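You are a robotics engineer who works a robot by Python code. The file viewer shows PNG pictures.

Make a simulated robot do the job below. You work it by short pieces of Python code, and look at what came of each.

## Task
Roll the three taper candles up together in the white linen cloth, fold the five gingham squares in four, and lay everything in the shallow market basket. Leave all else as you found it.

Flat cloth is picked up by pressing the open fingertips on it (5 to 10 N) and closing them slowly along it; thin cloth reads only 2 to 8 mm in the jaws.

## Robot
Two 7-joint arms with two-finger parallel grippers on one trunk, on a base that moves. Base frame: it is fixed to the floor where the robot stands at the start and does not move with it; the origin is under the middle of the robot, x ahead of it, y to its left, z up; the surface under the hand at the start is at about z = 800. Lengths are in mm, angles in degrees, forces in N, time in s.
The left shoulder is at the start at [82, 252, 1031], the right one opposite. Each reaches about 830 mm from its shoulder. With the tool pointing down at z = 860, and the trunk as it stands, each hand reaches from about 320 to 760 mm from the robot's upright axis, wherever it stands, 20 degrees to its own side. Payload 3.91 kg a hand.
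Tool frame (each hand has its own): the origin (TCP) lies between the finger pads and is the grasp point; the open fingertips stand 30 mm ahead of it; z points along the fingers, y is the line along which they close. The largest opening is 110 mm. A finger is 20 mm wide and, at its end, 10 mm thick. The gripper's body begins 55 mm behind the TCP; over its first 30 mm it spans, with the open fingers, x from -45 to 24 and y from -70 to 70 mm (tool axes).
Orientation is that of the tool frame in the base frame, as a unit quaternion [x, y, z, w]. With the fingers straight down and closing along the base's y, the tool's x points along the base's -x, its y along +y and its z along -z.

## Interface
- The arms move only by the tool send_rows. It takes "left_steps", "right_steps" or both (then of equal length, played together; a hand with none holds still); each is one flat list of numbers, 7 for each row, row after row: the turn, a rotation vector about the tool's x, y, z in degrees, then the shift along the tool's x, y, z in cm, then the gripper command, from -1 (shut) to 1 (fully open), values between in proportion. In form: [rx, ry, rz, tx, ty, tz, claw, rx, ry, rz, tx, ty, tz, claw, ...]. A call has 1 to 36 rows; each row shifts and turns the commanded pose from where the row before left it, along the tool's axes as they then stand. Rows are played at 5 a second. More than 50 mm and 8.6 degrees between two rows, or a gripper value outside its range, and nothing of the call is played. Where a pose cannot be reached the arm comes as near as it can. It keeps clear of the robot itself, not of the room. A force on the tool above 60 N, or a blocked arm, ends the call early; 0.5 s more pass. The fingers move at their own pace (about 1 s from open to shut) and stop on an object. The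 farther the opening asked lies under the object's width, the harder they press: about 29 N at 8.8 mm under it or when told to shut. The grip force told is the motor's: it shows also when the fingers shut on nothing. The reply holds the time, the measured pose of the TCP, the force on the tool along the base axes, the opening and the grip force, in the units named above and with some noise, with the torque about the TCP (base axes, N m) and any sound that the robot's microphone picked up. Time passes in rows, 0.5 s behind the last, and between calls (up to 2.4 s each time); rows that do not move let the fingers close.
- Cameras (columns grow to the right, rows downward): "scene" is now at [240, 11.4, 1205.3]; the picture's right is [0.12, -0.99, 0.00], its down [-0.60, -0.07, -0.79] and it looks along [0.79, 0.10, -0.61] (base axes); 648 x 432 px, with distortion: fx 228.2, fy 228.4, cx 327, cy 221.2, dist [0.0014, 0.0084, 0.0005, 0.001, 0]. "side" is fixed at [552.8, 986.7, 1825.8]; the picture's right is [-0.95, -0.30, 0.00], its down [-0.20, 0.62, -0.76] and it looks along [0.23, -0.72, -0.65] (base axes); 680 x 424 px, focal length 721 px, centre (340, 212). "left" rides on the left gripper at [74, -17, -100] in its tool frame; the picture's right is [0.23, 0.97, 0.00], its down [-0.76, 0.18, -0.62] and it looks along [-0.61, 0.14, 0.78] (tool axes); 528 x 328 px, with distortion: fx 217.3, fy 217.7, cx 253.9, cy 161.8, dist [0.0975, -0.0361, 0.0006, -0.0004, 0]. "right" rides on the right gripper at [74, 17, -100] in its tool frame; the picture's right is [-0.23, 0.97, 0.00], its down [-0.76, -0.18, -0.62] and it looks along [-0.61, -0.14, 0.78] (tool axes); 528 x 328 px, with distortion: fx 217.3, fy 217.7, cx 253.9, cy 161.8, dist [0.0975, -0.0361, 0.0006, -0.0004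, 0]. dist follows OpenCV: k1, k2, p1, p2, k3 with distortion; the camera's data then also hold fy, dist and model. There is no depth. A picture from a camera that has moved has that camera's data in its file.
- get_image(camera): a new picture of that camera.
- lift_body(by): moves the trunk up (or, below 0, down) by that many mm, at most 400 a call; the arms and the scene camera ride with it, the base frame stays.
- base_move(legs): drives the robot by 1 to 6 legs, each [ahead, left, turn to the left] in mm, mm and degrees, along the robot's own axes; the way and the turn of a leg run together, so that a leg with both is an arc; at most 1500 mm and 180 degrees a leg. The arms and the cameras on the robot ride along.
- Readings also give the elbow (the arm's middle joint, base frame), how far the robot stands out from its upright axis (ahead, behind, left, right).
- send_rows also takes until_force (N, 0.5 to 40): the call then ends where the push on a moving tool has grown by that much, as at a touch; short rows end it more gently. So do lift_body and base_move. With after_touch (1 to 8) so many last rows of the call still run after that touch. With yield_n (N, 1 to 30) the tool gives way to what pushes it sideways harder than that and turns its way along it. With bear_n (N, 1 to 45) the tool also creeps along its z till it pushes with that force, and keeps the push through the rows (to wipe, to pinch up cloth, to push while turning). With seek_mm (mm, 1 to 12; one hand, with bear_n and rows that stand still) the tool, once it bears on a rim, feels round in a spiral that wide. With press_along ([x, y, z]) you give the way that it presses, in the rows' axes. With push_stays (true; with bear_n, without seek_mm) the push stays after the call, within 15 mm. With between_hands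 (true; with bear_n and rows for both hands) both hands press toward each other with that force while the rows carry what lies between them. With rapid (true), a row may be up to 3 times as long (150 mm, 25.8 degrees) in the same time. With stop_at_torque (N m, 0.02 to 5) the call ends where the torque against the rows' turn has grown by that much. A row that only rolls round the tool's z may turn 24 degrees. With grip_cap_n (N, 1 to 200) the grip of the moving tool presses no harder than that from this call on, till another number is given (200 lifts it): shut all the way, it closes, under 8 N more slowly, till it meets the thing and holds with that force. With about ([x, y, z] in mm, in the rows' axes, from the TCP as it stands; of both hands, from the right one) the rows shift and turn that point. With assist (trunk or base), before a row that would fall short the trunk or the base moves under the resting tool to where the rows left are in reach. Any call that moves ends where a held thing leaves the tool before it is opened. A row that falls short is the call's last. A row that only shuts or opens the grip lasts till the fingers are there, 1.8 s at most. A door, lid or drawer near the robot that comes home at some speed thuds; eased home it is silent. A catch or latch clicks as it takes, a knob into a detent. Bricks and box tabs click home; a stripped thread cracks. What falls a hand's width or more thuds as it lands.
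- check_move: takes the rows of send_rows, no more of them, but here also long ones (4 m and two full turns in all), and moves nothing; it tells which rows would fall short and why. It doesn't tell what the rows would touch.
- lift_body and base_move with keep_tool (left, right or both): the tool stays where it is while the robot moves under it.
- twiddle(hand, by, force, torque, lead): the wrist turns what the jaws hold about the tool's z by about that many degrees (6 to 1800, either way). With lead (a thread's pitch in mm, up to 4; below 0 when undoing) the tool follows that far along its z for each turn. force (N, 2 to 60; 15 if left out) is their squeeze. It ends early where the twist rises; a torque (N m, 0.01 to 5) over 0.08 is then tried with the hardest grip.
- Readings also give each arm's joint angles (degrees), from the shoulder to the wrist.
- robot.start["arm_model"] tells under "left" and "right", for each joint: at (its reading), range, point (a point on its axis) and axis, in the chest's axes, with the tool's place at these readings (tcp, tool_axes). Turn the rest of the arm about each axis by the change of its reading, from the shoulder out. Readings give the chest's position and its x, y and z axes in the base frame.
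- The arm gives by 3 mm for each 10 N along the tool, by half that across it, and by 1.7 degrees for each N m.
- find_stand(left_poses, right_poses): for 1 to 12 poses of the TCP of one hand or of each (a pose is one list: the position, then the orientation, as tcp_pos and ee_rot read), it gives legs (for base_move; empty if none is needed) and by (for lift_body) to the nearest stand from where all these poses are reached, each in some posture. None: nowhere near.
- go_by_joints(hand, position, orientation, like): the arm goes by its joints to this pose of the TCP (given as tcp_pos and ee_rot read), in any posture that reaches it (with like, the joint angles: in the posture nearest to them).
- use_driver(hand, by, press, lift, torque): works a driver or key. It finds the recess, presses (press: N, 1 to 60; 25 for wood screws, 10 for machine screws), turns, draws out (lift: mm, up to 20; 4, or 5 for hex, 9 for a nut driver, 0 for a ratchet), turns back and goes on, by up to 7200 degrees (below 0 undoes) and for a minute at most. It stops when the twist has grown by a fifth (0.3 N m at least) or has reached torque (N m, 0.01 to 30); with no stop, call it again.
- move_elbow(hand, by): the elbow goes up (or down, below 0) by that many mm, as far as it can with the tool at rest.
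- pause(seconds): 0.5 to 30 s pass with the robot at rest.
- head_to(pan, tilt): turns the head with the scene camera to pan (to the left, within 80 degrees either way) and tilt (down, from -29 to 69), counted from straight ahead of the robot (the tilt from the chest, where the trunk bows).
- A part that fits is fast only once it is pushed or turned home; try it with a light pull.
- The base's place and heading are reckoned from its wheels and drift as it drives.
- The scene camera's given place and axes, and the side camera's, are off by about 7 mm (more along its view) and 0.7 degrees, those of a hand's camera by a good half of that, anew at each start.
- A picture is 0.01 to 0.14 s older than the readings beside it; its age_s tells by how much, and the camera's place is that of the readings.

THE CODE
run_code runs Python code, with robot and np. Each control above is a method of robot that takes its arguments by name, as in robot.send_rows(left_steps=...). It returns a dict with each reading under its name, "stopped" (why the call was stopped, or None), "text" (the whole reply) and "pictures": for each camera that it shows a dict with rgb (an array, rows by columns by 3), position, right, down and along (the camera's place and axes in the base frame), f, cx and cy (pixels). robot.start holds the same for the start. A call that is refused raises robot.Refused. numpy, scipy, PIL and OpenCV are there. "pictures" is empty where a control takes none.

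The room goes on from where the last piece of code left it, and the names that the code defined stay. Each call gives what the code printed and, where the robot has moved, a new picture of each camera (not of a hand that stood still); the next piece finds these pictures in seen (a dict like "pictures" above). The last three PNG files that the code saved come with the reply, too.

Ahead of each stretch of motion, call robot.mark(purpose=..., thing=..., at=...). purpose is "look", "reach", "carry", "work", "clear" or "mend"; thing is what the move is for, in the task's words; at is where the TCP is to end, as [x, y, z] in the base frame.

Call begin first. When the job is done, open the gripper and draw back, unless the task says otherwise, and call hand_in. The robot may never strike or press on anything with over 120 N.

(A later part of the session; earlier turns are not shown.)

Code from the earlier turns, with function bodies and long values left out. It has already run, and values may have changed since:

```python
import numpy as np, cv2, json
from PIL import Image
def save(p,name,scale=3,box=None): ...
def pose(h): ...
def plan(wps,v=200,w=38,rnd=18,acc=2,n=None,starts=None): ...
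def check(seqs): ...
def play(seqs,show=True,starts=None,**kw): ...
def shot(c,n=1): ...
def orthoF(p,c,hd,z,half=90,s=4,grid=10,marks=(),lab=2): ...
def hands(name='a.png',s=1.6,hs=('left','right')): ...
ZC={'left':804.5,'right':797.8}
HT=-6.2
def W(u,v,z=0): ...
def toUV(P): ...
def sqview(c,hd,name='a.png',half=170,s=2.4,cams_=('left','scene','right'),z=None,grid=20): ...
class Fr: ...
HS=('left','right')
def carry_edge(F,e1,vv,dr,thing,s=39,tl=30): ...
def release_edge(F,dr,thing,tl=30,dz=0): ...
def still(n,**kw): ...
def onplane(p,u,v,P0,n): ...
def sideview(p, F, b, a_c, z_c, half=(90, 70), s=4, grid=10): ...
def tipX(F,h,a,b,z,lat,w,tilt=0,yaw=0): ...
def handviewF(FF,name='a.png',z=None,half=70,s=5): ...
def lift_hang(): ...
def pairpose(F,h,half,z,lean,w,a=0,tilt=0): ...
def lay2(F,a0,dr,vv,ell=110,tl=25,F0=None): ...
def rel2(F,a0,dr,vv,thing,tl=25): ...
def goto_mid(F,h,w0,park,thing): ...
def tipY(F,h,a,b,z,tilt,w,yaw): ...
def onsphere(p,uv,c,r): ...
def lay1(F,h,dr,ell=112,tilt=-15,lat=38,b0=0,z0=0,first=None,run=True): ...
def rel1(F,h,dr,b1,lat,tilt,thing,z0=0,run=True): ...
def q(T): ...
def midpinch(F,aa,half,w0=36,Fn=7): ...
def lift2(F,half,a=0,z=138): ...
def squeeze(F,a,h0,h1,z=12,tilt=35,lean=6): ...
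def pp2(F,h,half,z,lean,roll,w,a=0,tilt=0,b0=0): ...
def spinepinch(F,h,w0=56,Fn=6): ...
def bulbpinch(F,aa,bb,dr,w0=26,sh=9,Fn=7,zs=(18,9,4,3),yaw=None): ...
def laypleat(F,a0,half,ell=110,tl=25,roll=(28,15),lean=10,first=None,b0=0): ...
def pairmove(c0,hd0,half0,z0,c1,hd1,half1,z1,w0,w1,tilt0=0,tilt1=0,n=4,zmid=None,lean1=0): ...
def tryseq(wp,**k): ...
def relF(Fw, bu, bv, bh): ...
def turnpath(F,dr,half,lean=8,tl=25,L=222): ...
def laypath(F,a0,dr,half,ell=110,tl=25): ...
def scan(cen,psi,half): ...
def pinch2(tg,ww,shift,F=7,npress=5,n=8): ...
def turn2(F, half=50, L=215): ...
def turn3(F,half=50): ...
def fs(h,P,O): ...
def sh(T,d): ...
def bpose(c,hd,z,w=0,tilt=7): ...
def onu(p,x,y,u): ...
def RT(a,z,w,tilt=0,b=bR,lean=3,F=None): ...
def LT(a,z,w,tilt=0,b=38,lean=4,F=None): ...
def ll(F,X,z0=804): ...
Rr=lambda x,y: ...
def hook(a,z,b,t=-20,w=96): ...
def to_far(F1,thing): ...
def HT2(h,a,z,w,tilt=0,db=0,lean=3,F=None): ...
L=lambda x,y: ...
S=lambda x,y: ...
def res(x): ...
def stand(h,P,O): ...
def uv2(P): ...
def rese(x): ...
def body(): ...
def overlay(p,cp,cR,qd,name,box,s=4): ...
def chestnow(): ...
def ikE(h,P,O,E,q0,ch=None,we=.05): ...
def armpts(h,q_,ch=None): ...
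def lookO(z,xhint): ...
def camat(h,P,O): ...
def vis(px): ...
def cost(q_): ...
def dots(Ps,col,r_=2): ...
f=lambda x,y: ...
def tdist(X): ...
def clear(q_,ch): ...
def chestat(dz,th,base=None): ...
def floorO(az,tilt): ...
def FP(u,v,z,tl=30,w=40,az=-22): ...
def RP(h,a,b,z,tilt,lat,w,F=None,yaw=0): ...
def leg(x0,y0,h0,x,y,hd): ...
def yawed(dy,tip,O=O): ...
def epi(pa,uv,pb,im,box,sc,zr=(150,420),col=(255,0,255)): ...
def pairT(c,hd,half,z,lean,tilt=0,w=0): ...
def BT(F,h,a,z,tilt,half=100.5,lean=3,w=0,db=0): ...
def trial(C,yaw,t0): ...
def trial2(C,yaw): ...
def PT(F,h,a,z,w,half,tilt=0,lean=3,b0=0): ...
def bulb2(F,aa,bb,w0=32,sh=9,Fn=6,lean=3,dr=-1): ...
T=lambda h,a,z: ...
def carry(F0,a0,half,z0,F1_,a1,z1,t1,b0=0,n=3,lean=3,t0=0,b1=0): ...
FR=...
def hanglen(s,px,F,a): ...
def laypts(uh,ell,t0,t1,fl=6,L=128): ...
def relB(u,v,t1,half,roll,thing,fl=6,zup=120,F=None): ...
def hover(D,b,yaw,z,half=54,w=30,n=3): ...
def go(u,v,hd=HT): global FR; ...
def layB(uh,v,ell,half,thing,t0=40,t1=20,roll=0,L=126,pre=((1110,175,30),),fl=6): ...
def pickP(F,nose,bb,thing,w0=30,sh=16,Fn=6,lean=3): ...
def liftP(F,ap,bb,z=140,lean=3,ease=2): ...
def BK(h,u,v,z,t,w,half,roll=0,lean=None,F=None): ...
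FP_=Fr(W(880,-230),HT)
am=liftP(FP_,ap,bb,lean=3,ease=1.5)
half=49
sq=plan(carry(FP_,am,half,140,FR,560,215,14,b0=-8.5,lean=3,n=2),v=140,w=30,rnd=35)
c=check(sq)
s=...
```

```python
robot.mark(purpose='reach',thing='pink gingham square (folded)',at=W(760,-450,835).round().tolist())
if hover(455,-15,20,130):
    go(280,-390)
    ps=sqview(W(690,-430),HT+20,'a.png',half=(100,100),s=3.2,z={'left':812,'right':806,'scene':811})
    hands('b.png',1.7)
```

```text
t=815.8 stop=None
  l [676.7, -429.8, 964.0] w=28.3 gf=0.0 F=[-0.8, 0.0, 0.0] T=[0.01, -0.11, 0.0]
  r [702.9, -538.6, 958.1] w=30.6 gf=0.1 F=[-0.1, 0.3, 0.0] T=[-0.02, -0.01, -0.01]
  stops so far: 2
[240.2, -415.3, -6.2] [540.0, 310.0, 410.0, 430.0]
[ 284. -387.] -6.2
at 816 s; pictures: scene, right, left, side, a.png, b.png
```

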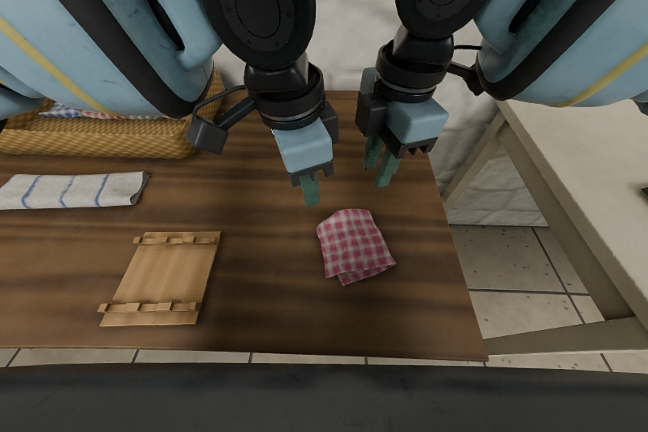

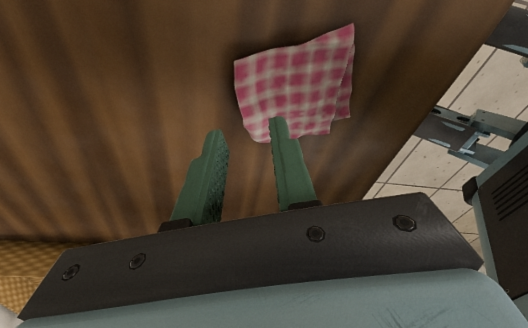

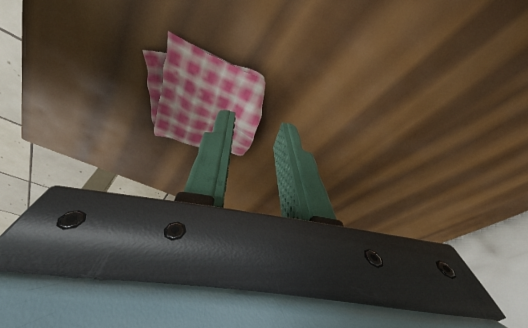

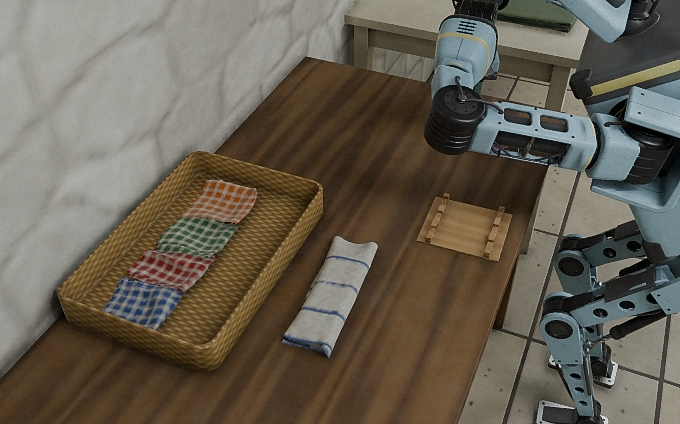

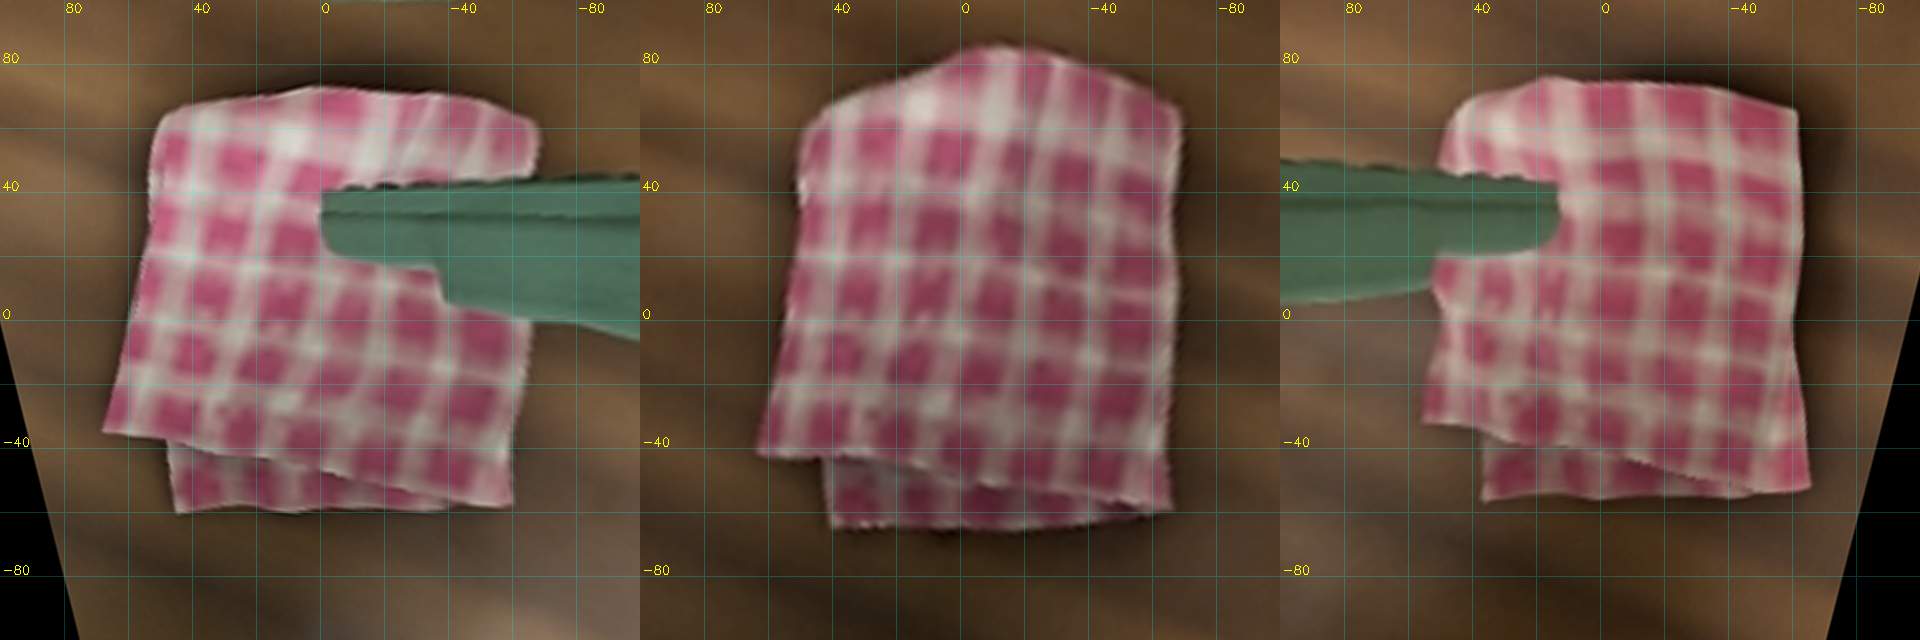

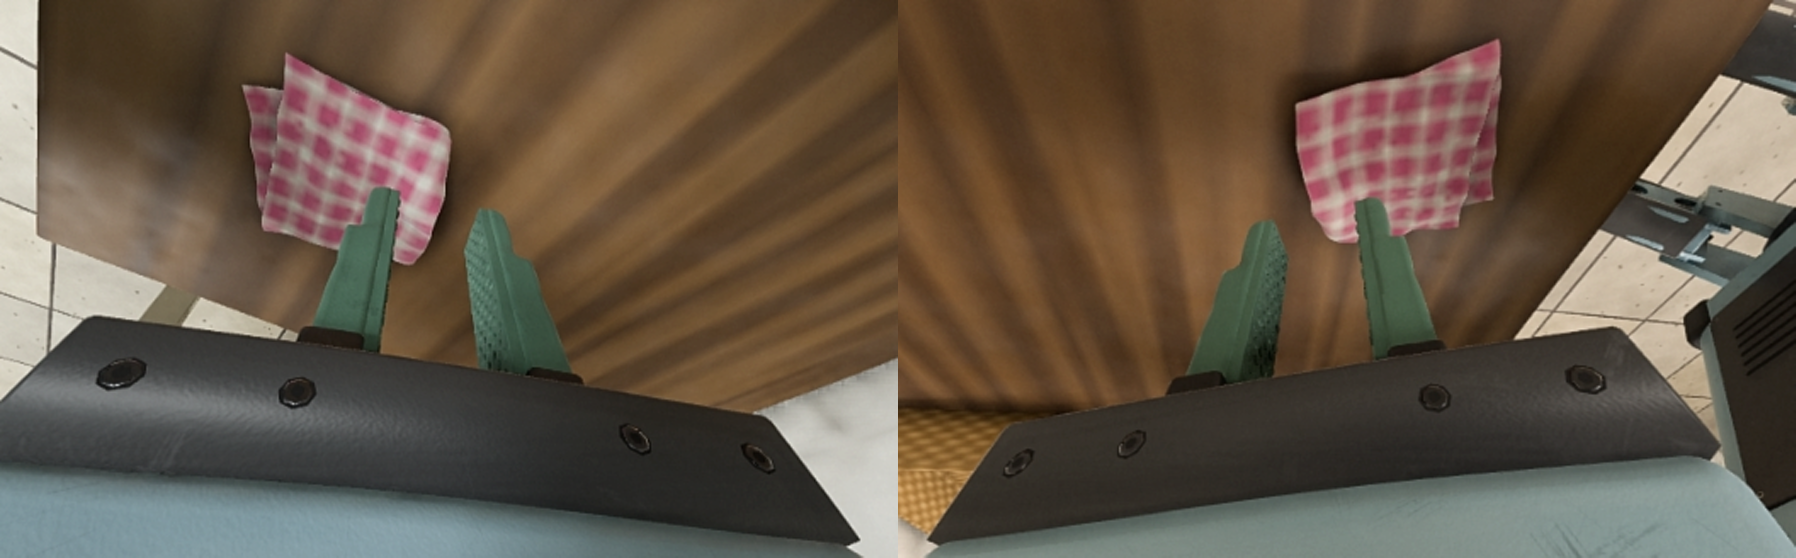

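```python
FP_=Fr(W(690,-430),HT+20); bb={'left':42,'right':-52}
ap=pickP(FP_,{'left':68,'right':70},bb,'pink gingham square (folded)',lean=6,w0=30,sh=17)
hands('a.png',1.7)
```

```text
t=820.8 stop=None
  l [667.7, -450.1, 836.2] w=8.5 gf=15.4 F=[1.3, -0.6, 6.2] T=[0.04, -0.06, -0.01]
  r [692.9, -545.1, 828.1] w=3.2 gf=8.1 F=[1.3, 0.8, 5.6] T=[0.06, -0.01, 0.0]
  left_mean force: [1.01, -0.23, 6.07]
  right_mean force: [1.19, 0.7, 5.6]
  left joints allow a turn about the tool's z of: [190.0, -150.0]
  right joints allow a turn about the tool's z of: [200.0, -140.0]
  stops so far: 2
at 821 s; pictures: scene, right, left, side, a.png
```

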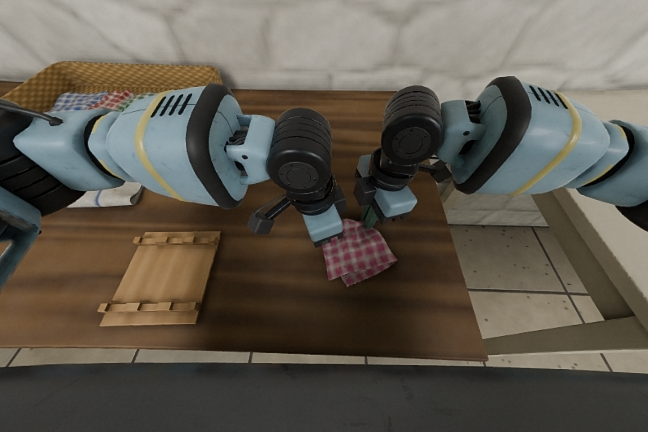

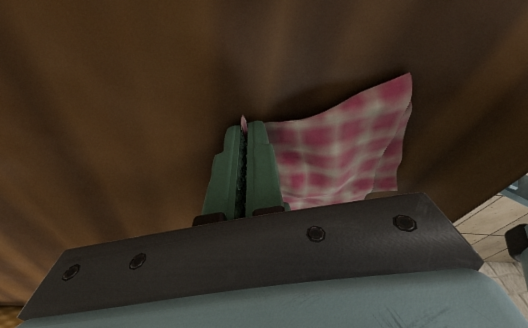

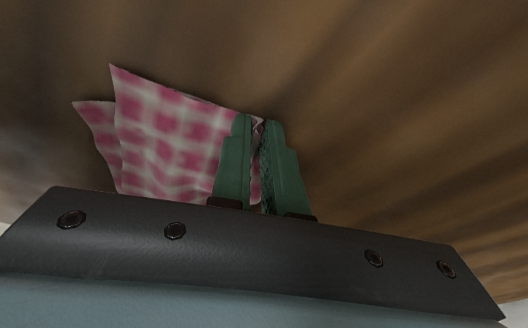

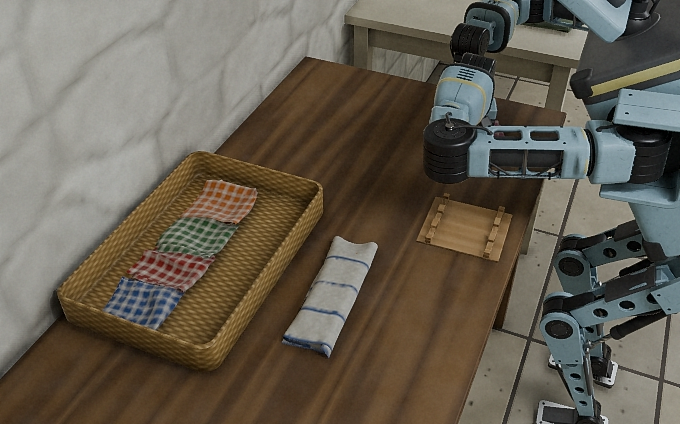

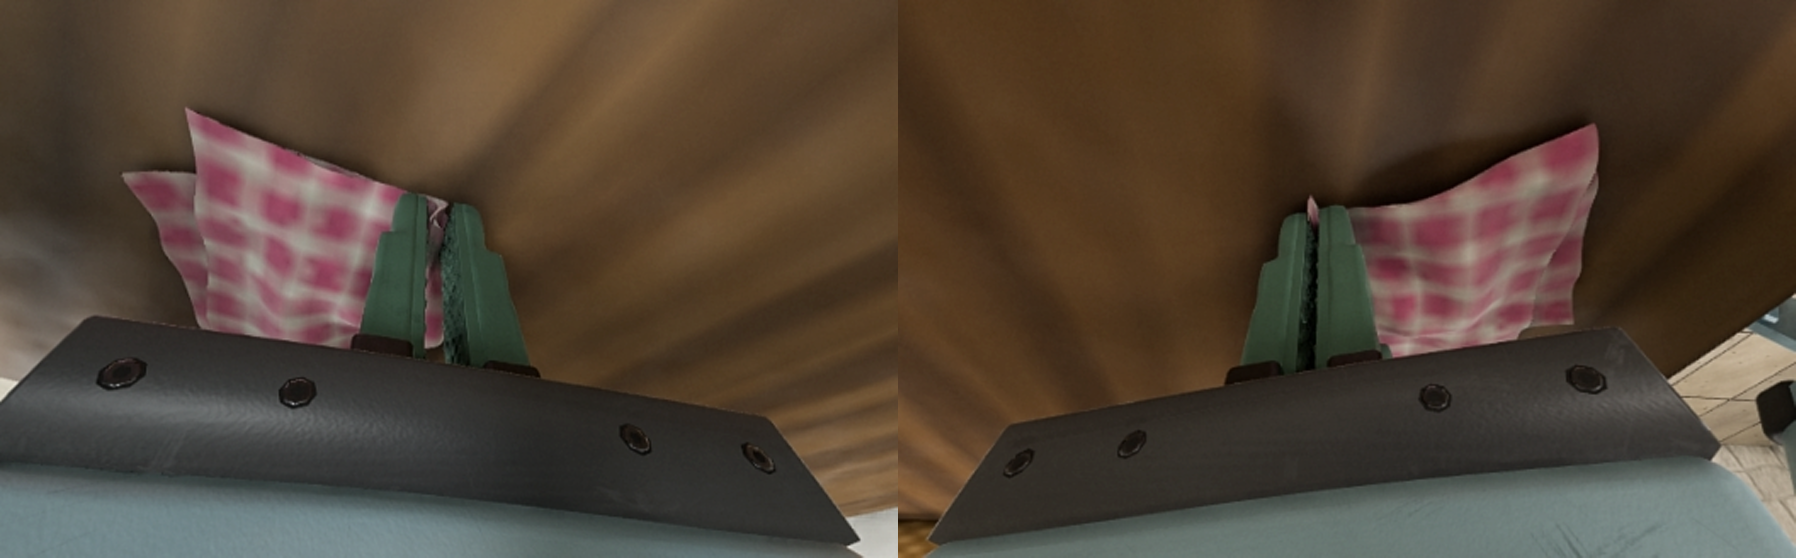

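```python
robot.mark(purpose='carry',thing='pink gingham square (folded), into the basket',at=W(1080,305,855).round().tolist())
am=liftP(FP_,ap,bb,lean=6,ease=1.)
hands('a.png',1.7); s=shot('scene',2); save(s,'s.png',7,(280,150,420,270))
```

```text
t=823.4 stop=None
  l [640.2, -457.4, 972.0] w=8.3 gf=14.4 F=[-0.4, 0.2, -0.3] T=[-0.02, -0.06, -0.02]
  r [663.9, -552.0, 964.5] w=3.0 gf=8.2 F=[-0.2, -0.2, -0.3] T=[0.03, -0.02, -0.01]
  left joints allow a turn about the tool's z of: [200.0, -150.0]
  right joints allow a turn about the tool's z of: [200.0, -140.0]
  stops so far: 2
at 824 s; pictures: scene, right, left, side, a.png, s.png
```

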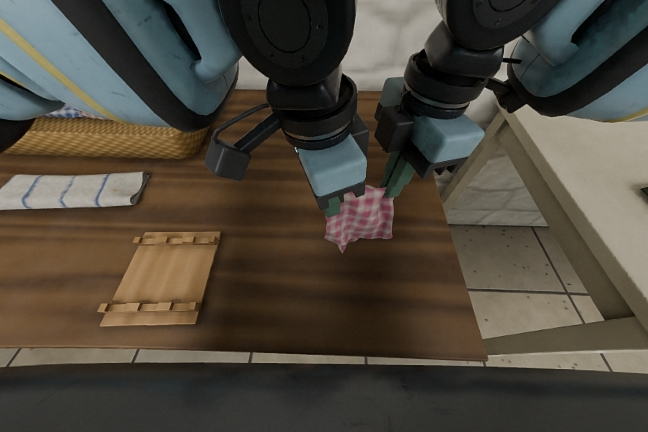

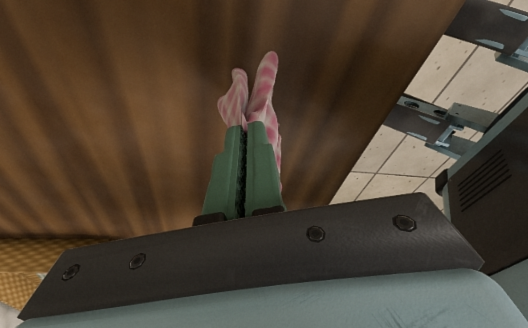

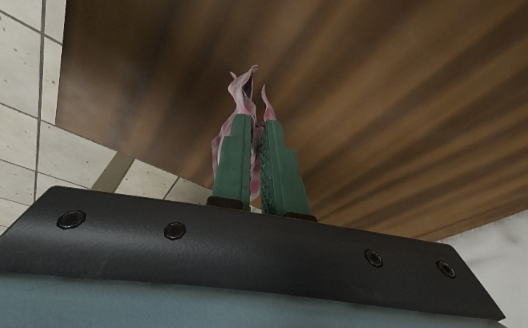

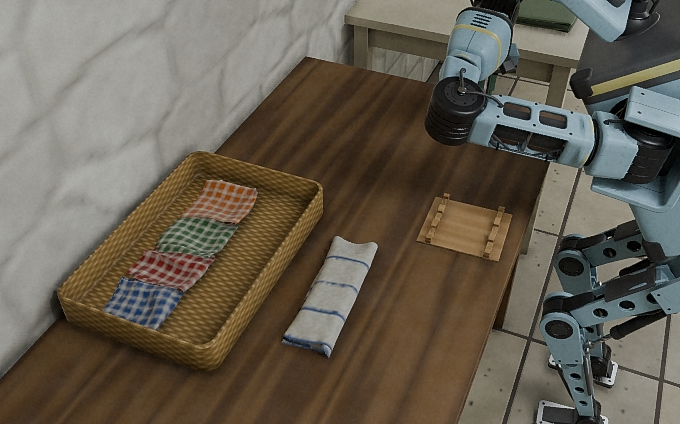

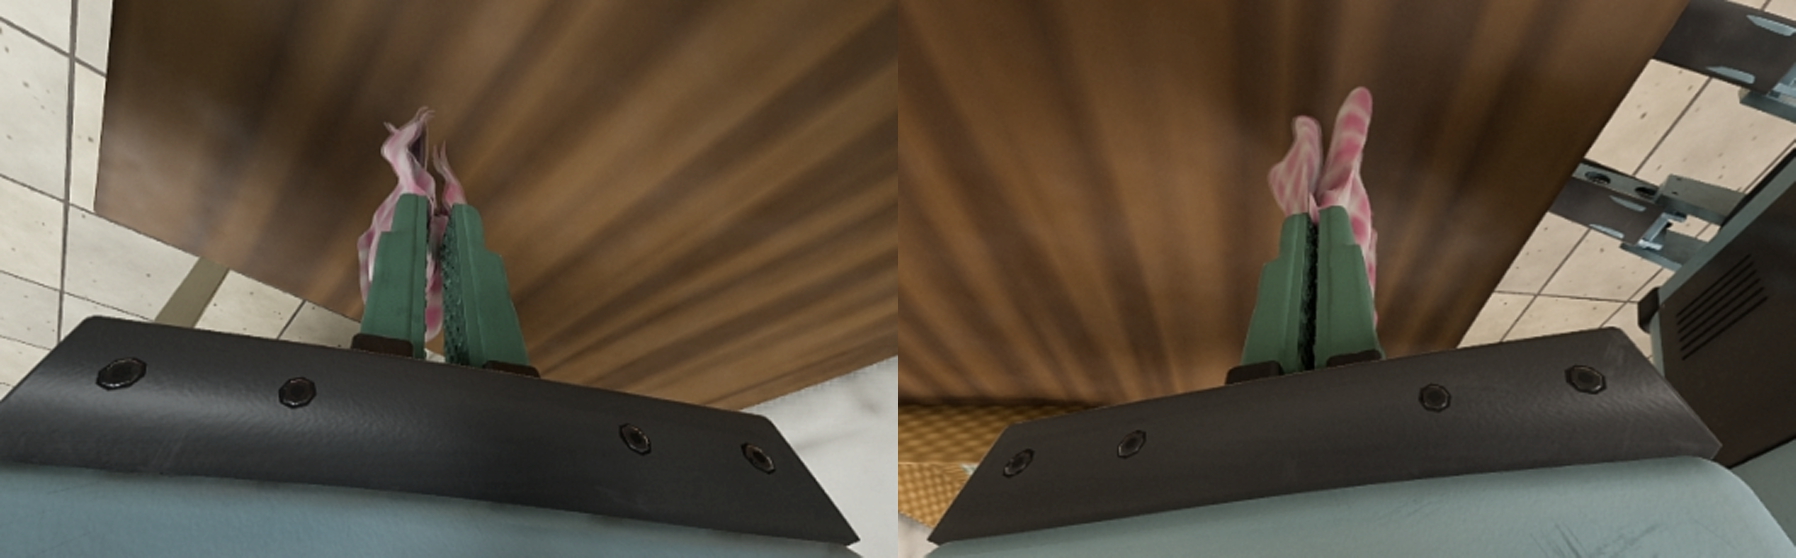

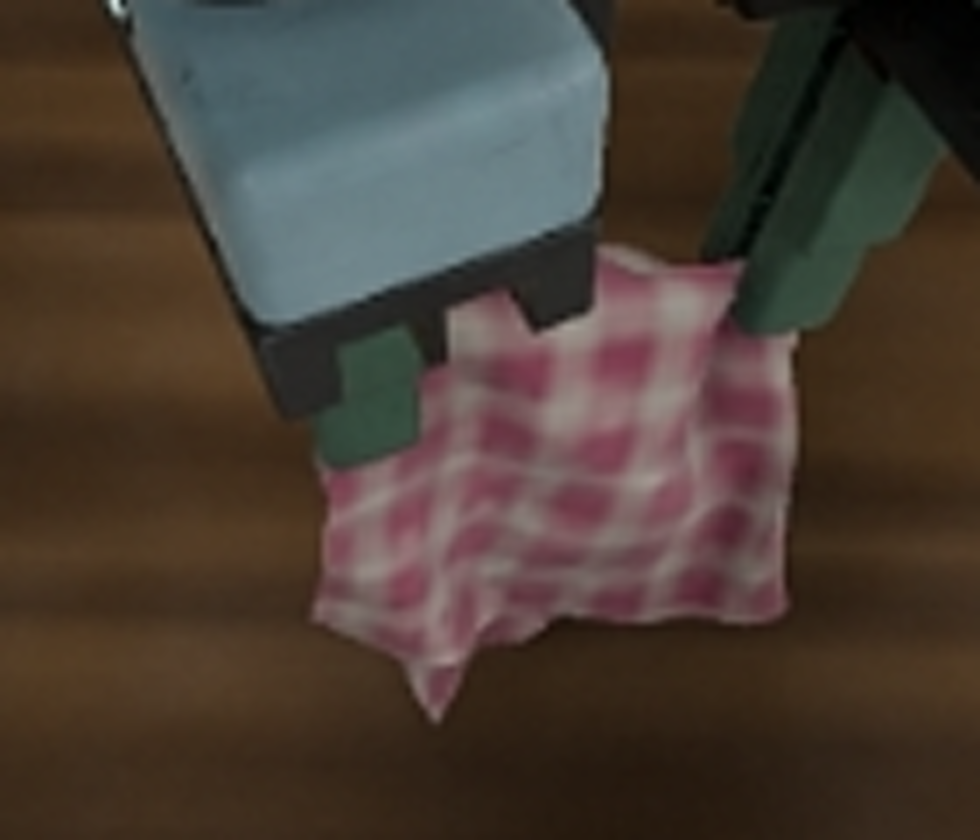

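```python
half=46
sq=plan(carry(FP_,am,half,140,FR,520,215,4,b0=-5,lean=6,n=2),v=140,w=30,rnd=35); c=check(sq); print(len(sq['left']),c)
if 'every row' in c:
    r=play(sq); go(420,340)
    ps={k:shot(k,2) for k in('left','scene','right')}
    Image.fromarray(np.hstack([orthoF(ps[k],W(1050,330),HT,zz,(190,150),2.1,20,lab=2) for k,zz in(('left',878),('scene',877),('right',806))])).save('a.png')
    s=ps['scene']; save(s,'s.png',6,(250,70,470,220))
    for h in HS: P,O=pose(h); print(ll(FR,P+O[:,2]*30,ZC[h]))
```

```text
7 every row is in reach
t=826.0 stop=None
  l [761.1, -421.1, 1048.8] w=8.2 gf=14.2 F=[-0.9, -0.2, -0.3] T=[-0.02, -0.12, -0.01]
  r [750.4, -519.3, 1042.8] w=3.0 gf=7.7 F=[-0.3, -0.1, -0.2] T=[0.06, -0.04, 0.0]
  left joints allow a turn about the tool's z of: [150.0, -190.0]
  right joints allow a turn about the tool's z of: [190.0, -150.0]
  stops so far: 2
t=833.0 stop=None
  l [973.0, 277.9, 1048.7] w=8.2 gf=13.9 F=[-0.9, -0.2, -0.2] T=[0.01, -0.12, -0.02]
  r [962.7, 180.1, 1042.4] w=3.0 gf=7.2 F=[0.3, 0.0, -0.1] T=[0.03, 0.04, 0.0]
  stops so far: 2
[452.9, 279.8, -6.4] [570.0, 310.0, 410.0, 400.0]
[420. 327.] -6.4
[519.1  52.9 214.3]
[519.8 -39.2 214.7]
at 833 s; pictures: scene, right, left, side, a.png, s.png
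```

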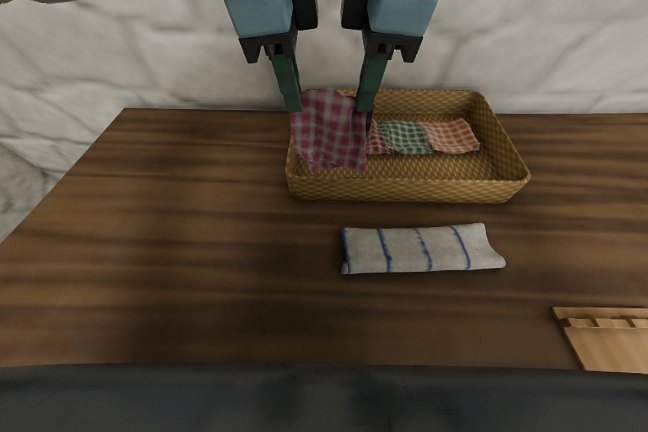

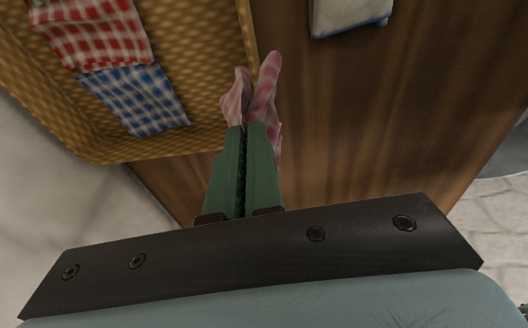

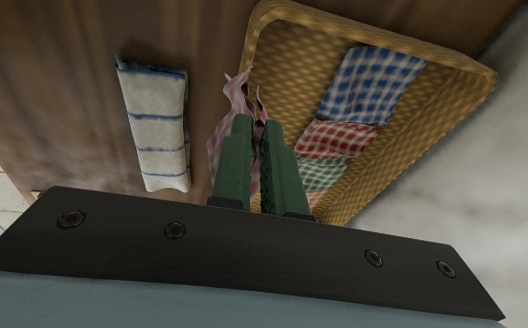

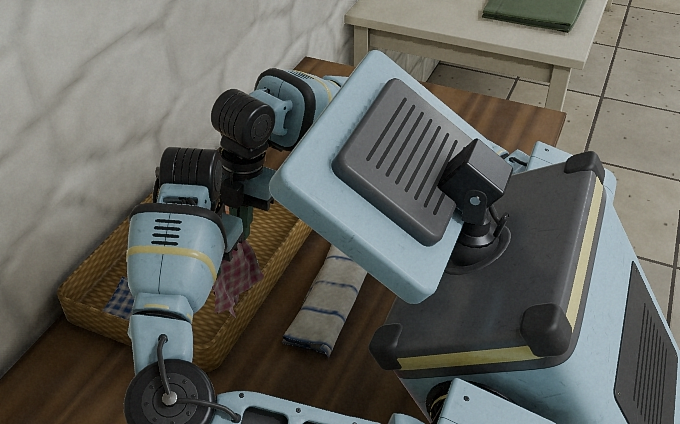

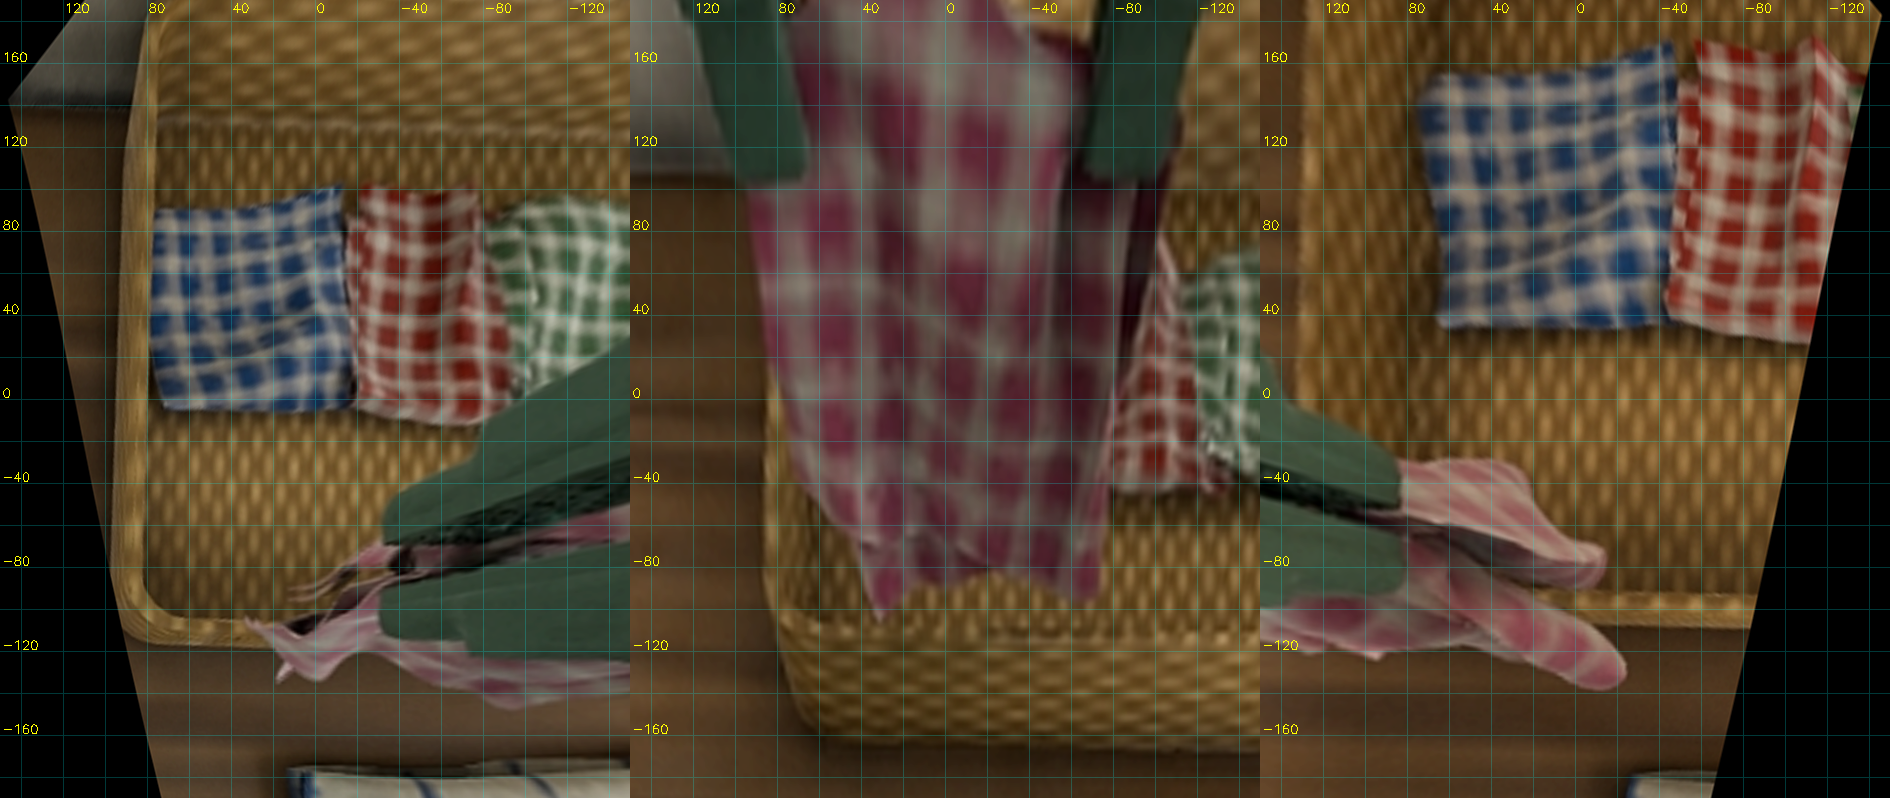

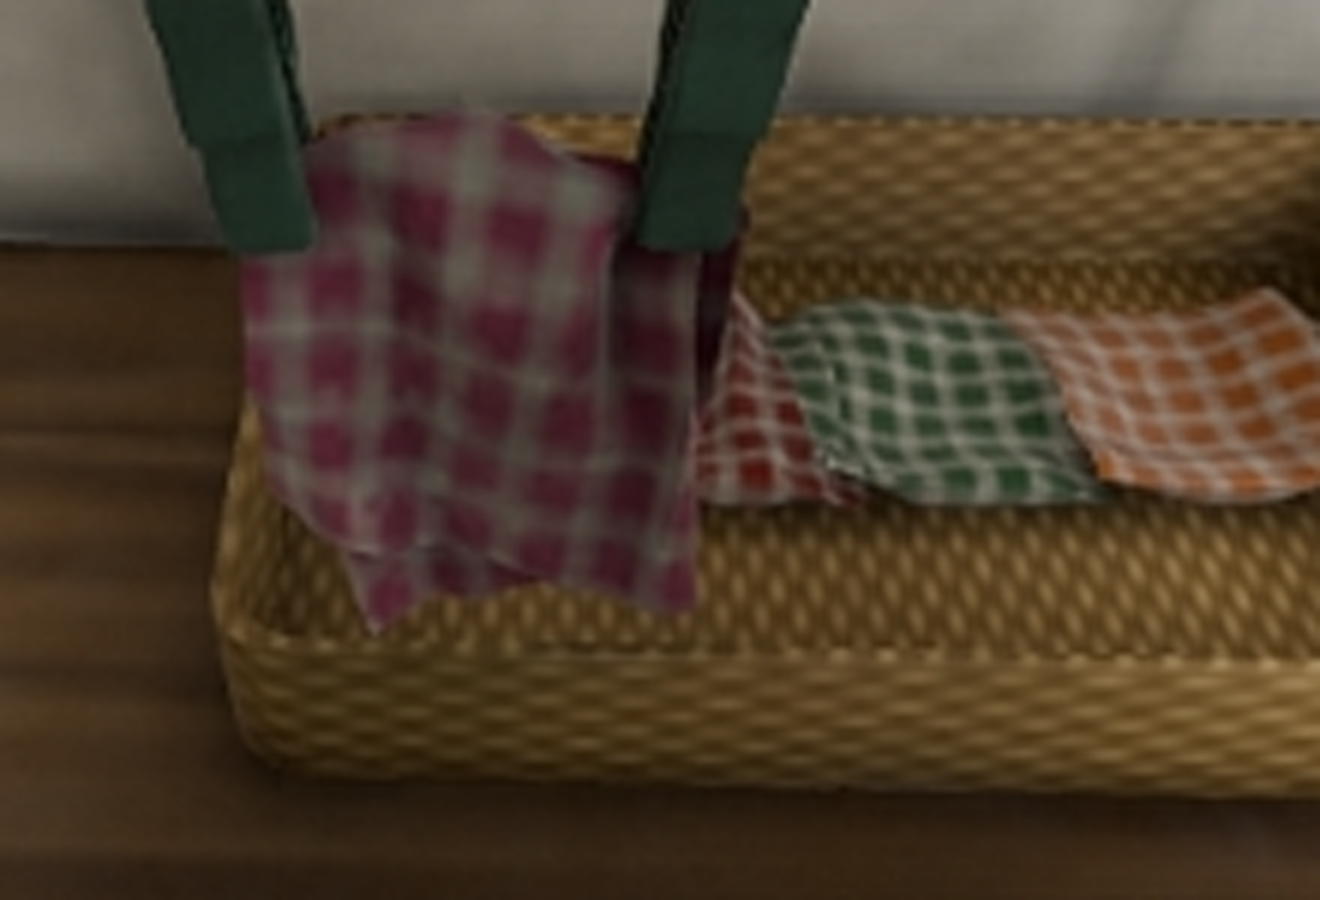

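```python
s=ps['scene']
for px in[(296,152),(312,174),(340,167),(365,171)]: print(hanglen(s,px,FR,500),hanglen(s,px,FR,515))
LEAN=6; vP=337
pre=[(975,185,2),(982,128,0)]
pts=[(984,112,0),(997,96,-1),(1018,72,-4),(1041,47,-8),(1059,28,-11),(1066,19,-12)]
sq=plan({h:[BK(h,u,vP,z,t,0,half) for u,z,t in pre+pts] for h in HS},v=[110,90,50,80,90,90,70,45]); c=check(sq); print(len(sq['left']),c)
```

```text
[500.   55.7 152.4] [515.   58.5 139.4]
[500.   33.1 103.3] [515.   34.7  87.8]
[500.  -15.7 120.5] [515.  -16.7 105.9]
[500.  -59.5 111.4] [515.  -62.8  96.3]
17 every row is in reach
at 833 s; pictures: scene, side
```

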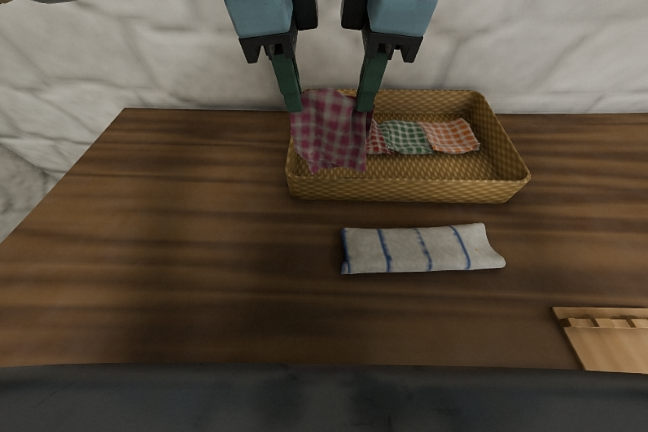

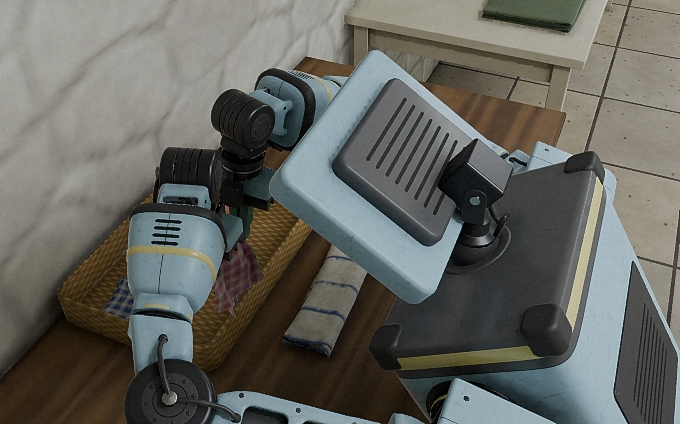

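```python
pre=[(980,192,2),(986,132,0)]
robot.mark(purpose='carry',thing='pink gingham square (folded), into the basket',at=BK('right',1070,vP,19,-12,0,half)[0].round().tolist())
sq=plan({h:[BK(h,u,vP,z,t,0,half) for u,z,t in pre] for h in HS},v=[100,90]); r=play(sq)
hands('a.png',1.7)
```

```text
t=835.2 stop=None
  l [1021.5, 278.6, 966.1] w=8.2 gf=14.1 F=[-0.9, -0.2, -0.1] T=[0.0, -0.12, -0.01]
  r [1010.9, 180.6, 960.1] w=3.0 gf=7.3 F=[-0.2, -0.2, -0.1] T=[0.06, -0.01, 0.0]
  left joints allow a turn about the tool's z of: [140.0, -200.0]
  right joints allow a turn about the tool's z of: [200.0, -140.0]
  stops so far: 2
at 836 s; pictures: scene, right, left, side, a.png
```

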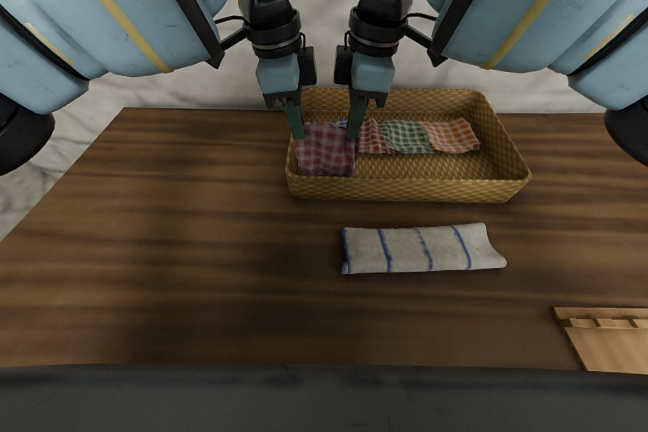

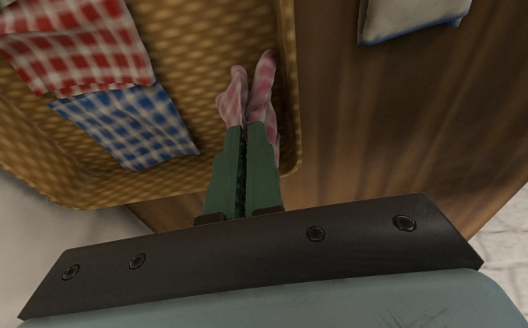

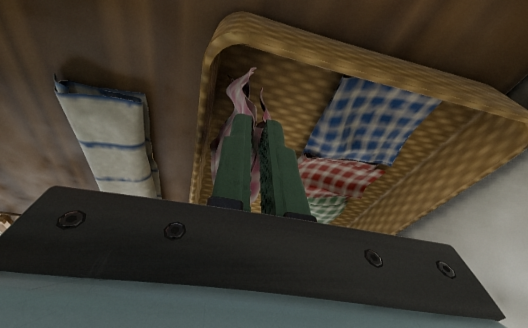

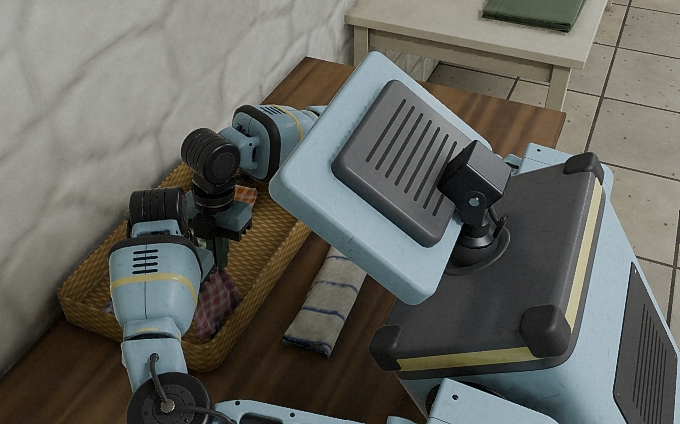

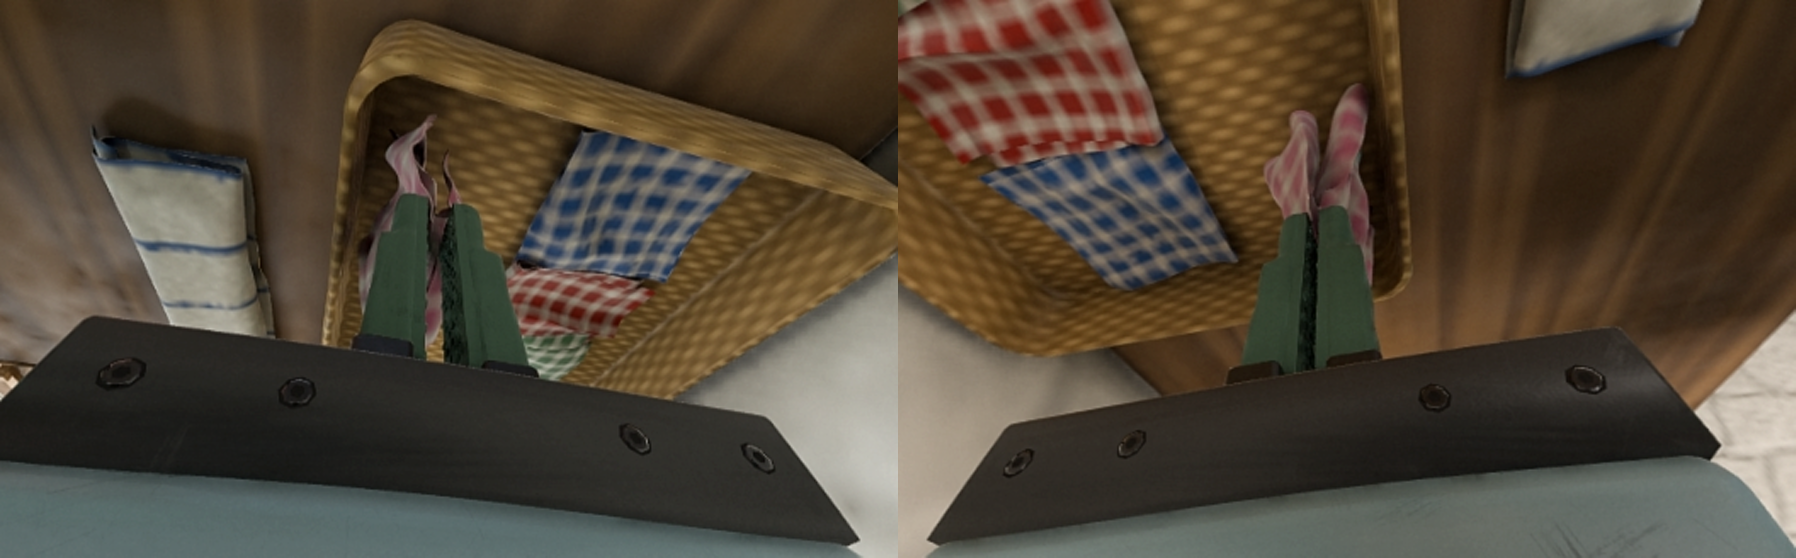

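```python
pts=[(987,119,0),(1006,102,-1),(1027,78,-4),(1048,51,-8),(1065,30,-11),(1073,21,-12)]
sq=plan({h:[BK(h,u,vP,z,t,0,half) for u,z,t in pts] for h in HS},v=[50,80,90,90,70,45]); c=check(sq); print(c)
if 'every row' in c: r=play(sq)
hands('a.png',1.7)
```

```text
right hand would fall short: row 11, 12 (row 11: the arm is stretched; short by 7.0 mm and 1.0 degrees; the last pose is in reach with the trunk moved by -50.0 mm; with assist the robot looks for a place from which the rows are in reach)
at 836 s; pictures: scene, side, a.png
```

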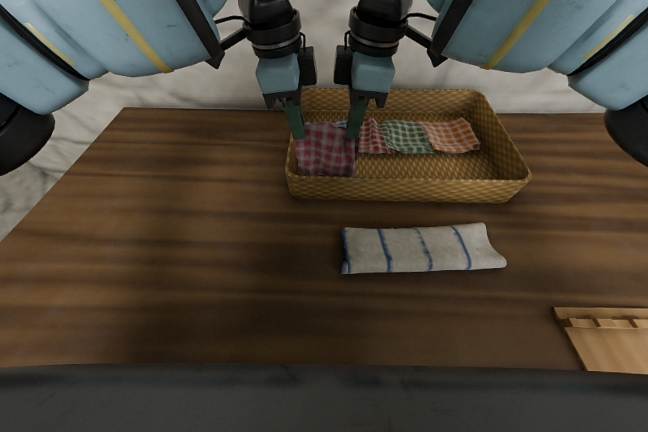

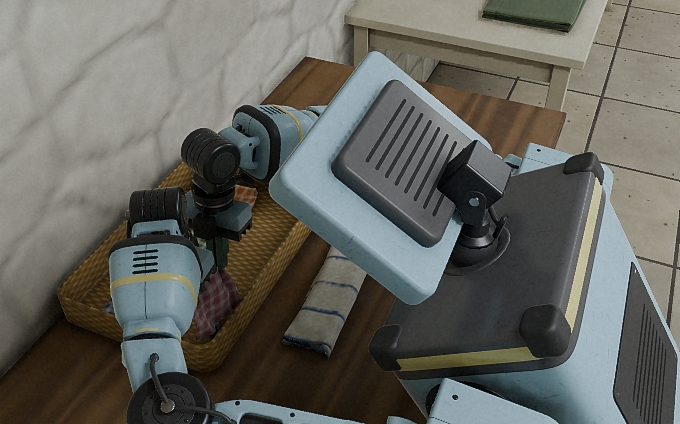

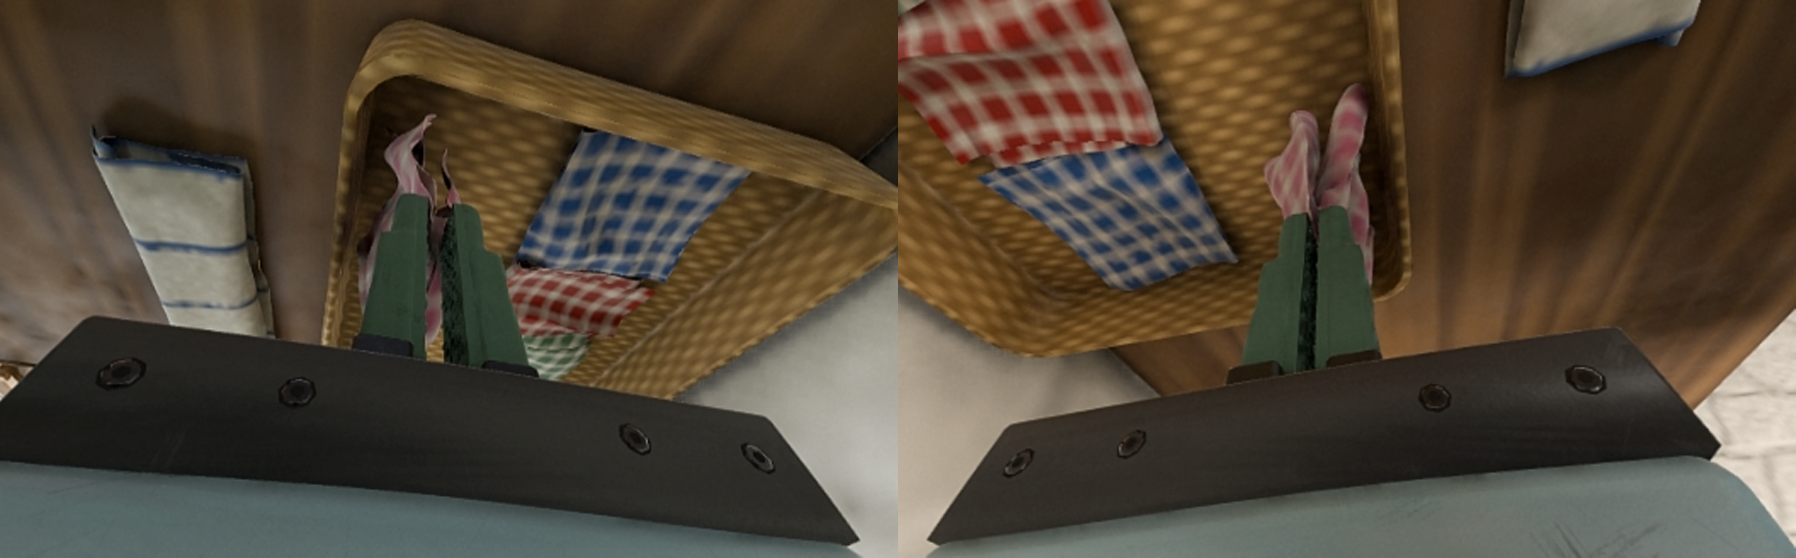

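```python
pts=[(987,119,0),(1006,102,-1),(1027,78,-2),(1047,51,-4),(1064,30,-6),(1072,21,-7)]
sq=plan({h:[BK(h,u,vP,z,t,0,half) for u,z,t in pts] for h in HS},v=[50,80,90,90,70,45]); c=check(sq); print(c)
if 'every row' in c: r=play(sq)
hands('a.png',1.7)
```

```text
every row is in reach
t=838.7 stop=None
  l [1111.7, 267.8, 855.7] w=8.2 gf=14.5 F=[-0.8, -0.2, -0.1] T=[-0.02, -0.09, -0.01]
  r [1099.4, 169.2, 847.9] w=3.0 gf=7.5 F=[-0.2, 0.3, 0.8] T=[0.06, 0.0, 0.0]
  left joints allow a turn about the tool's z of: [110.0, -220.0]
  right joints allow a turn about the tool's z of: [220.0, -110.0]
  stops so far: 2
at 839 s; pictures: scene, right, left, side, a.png
```

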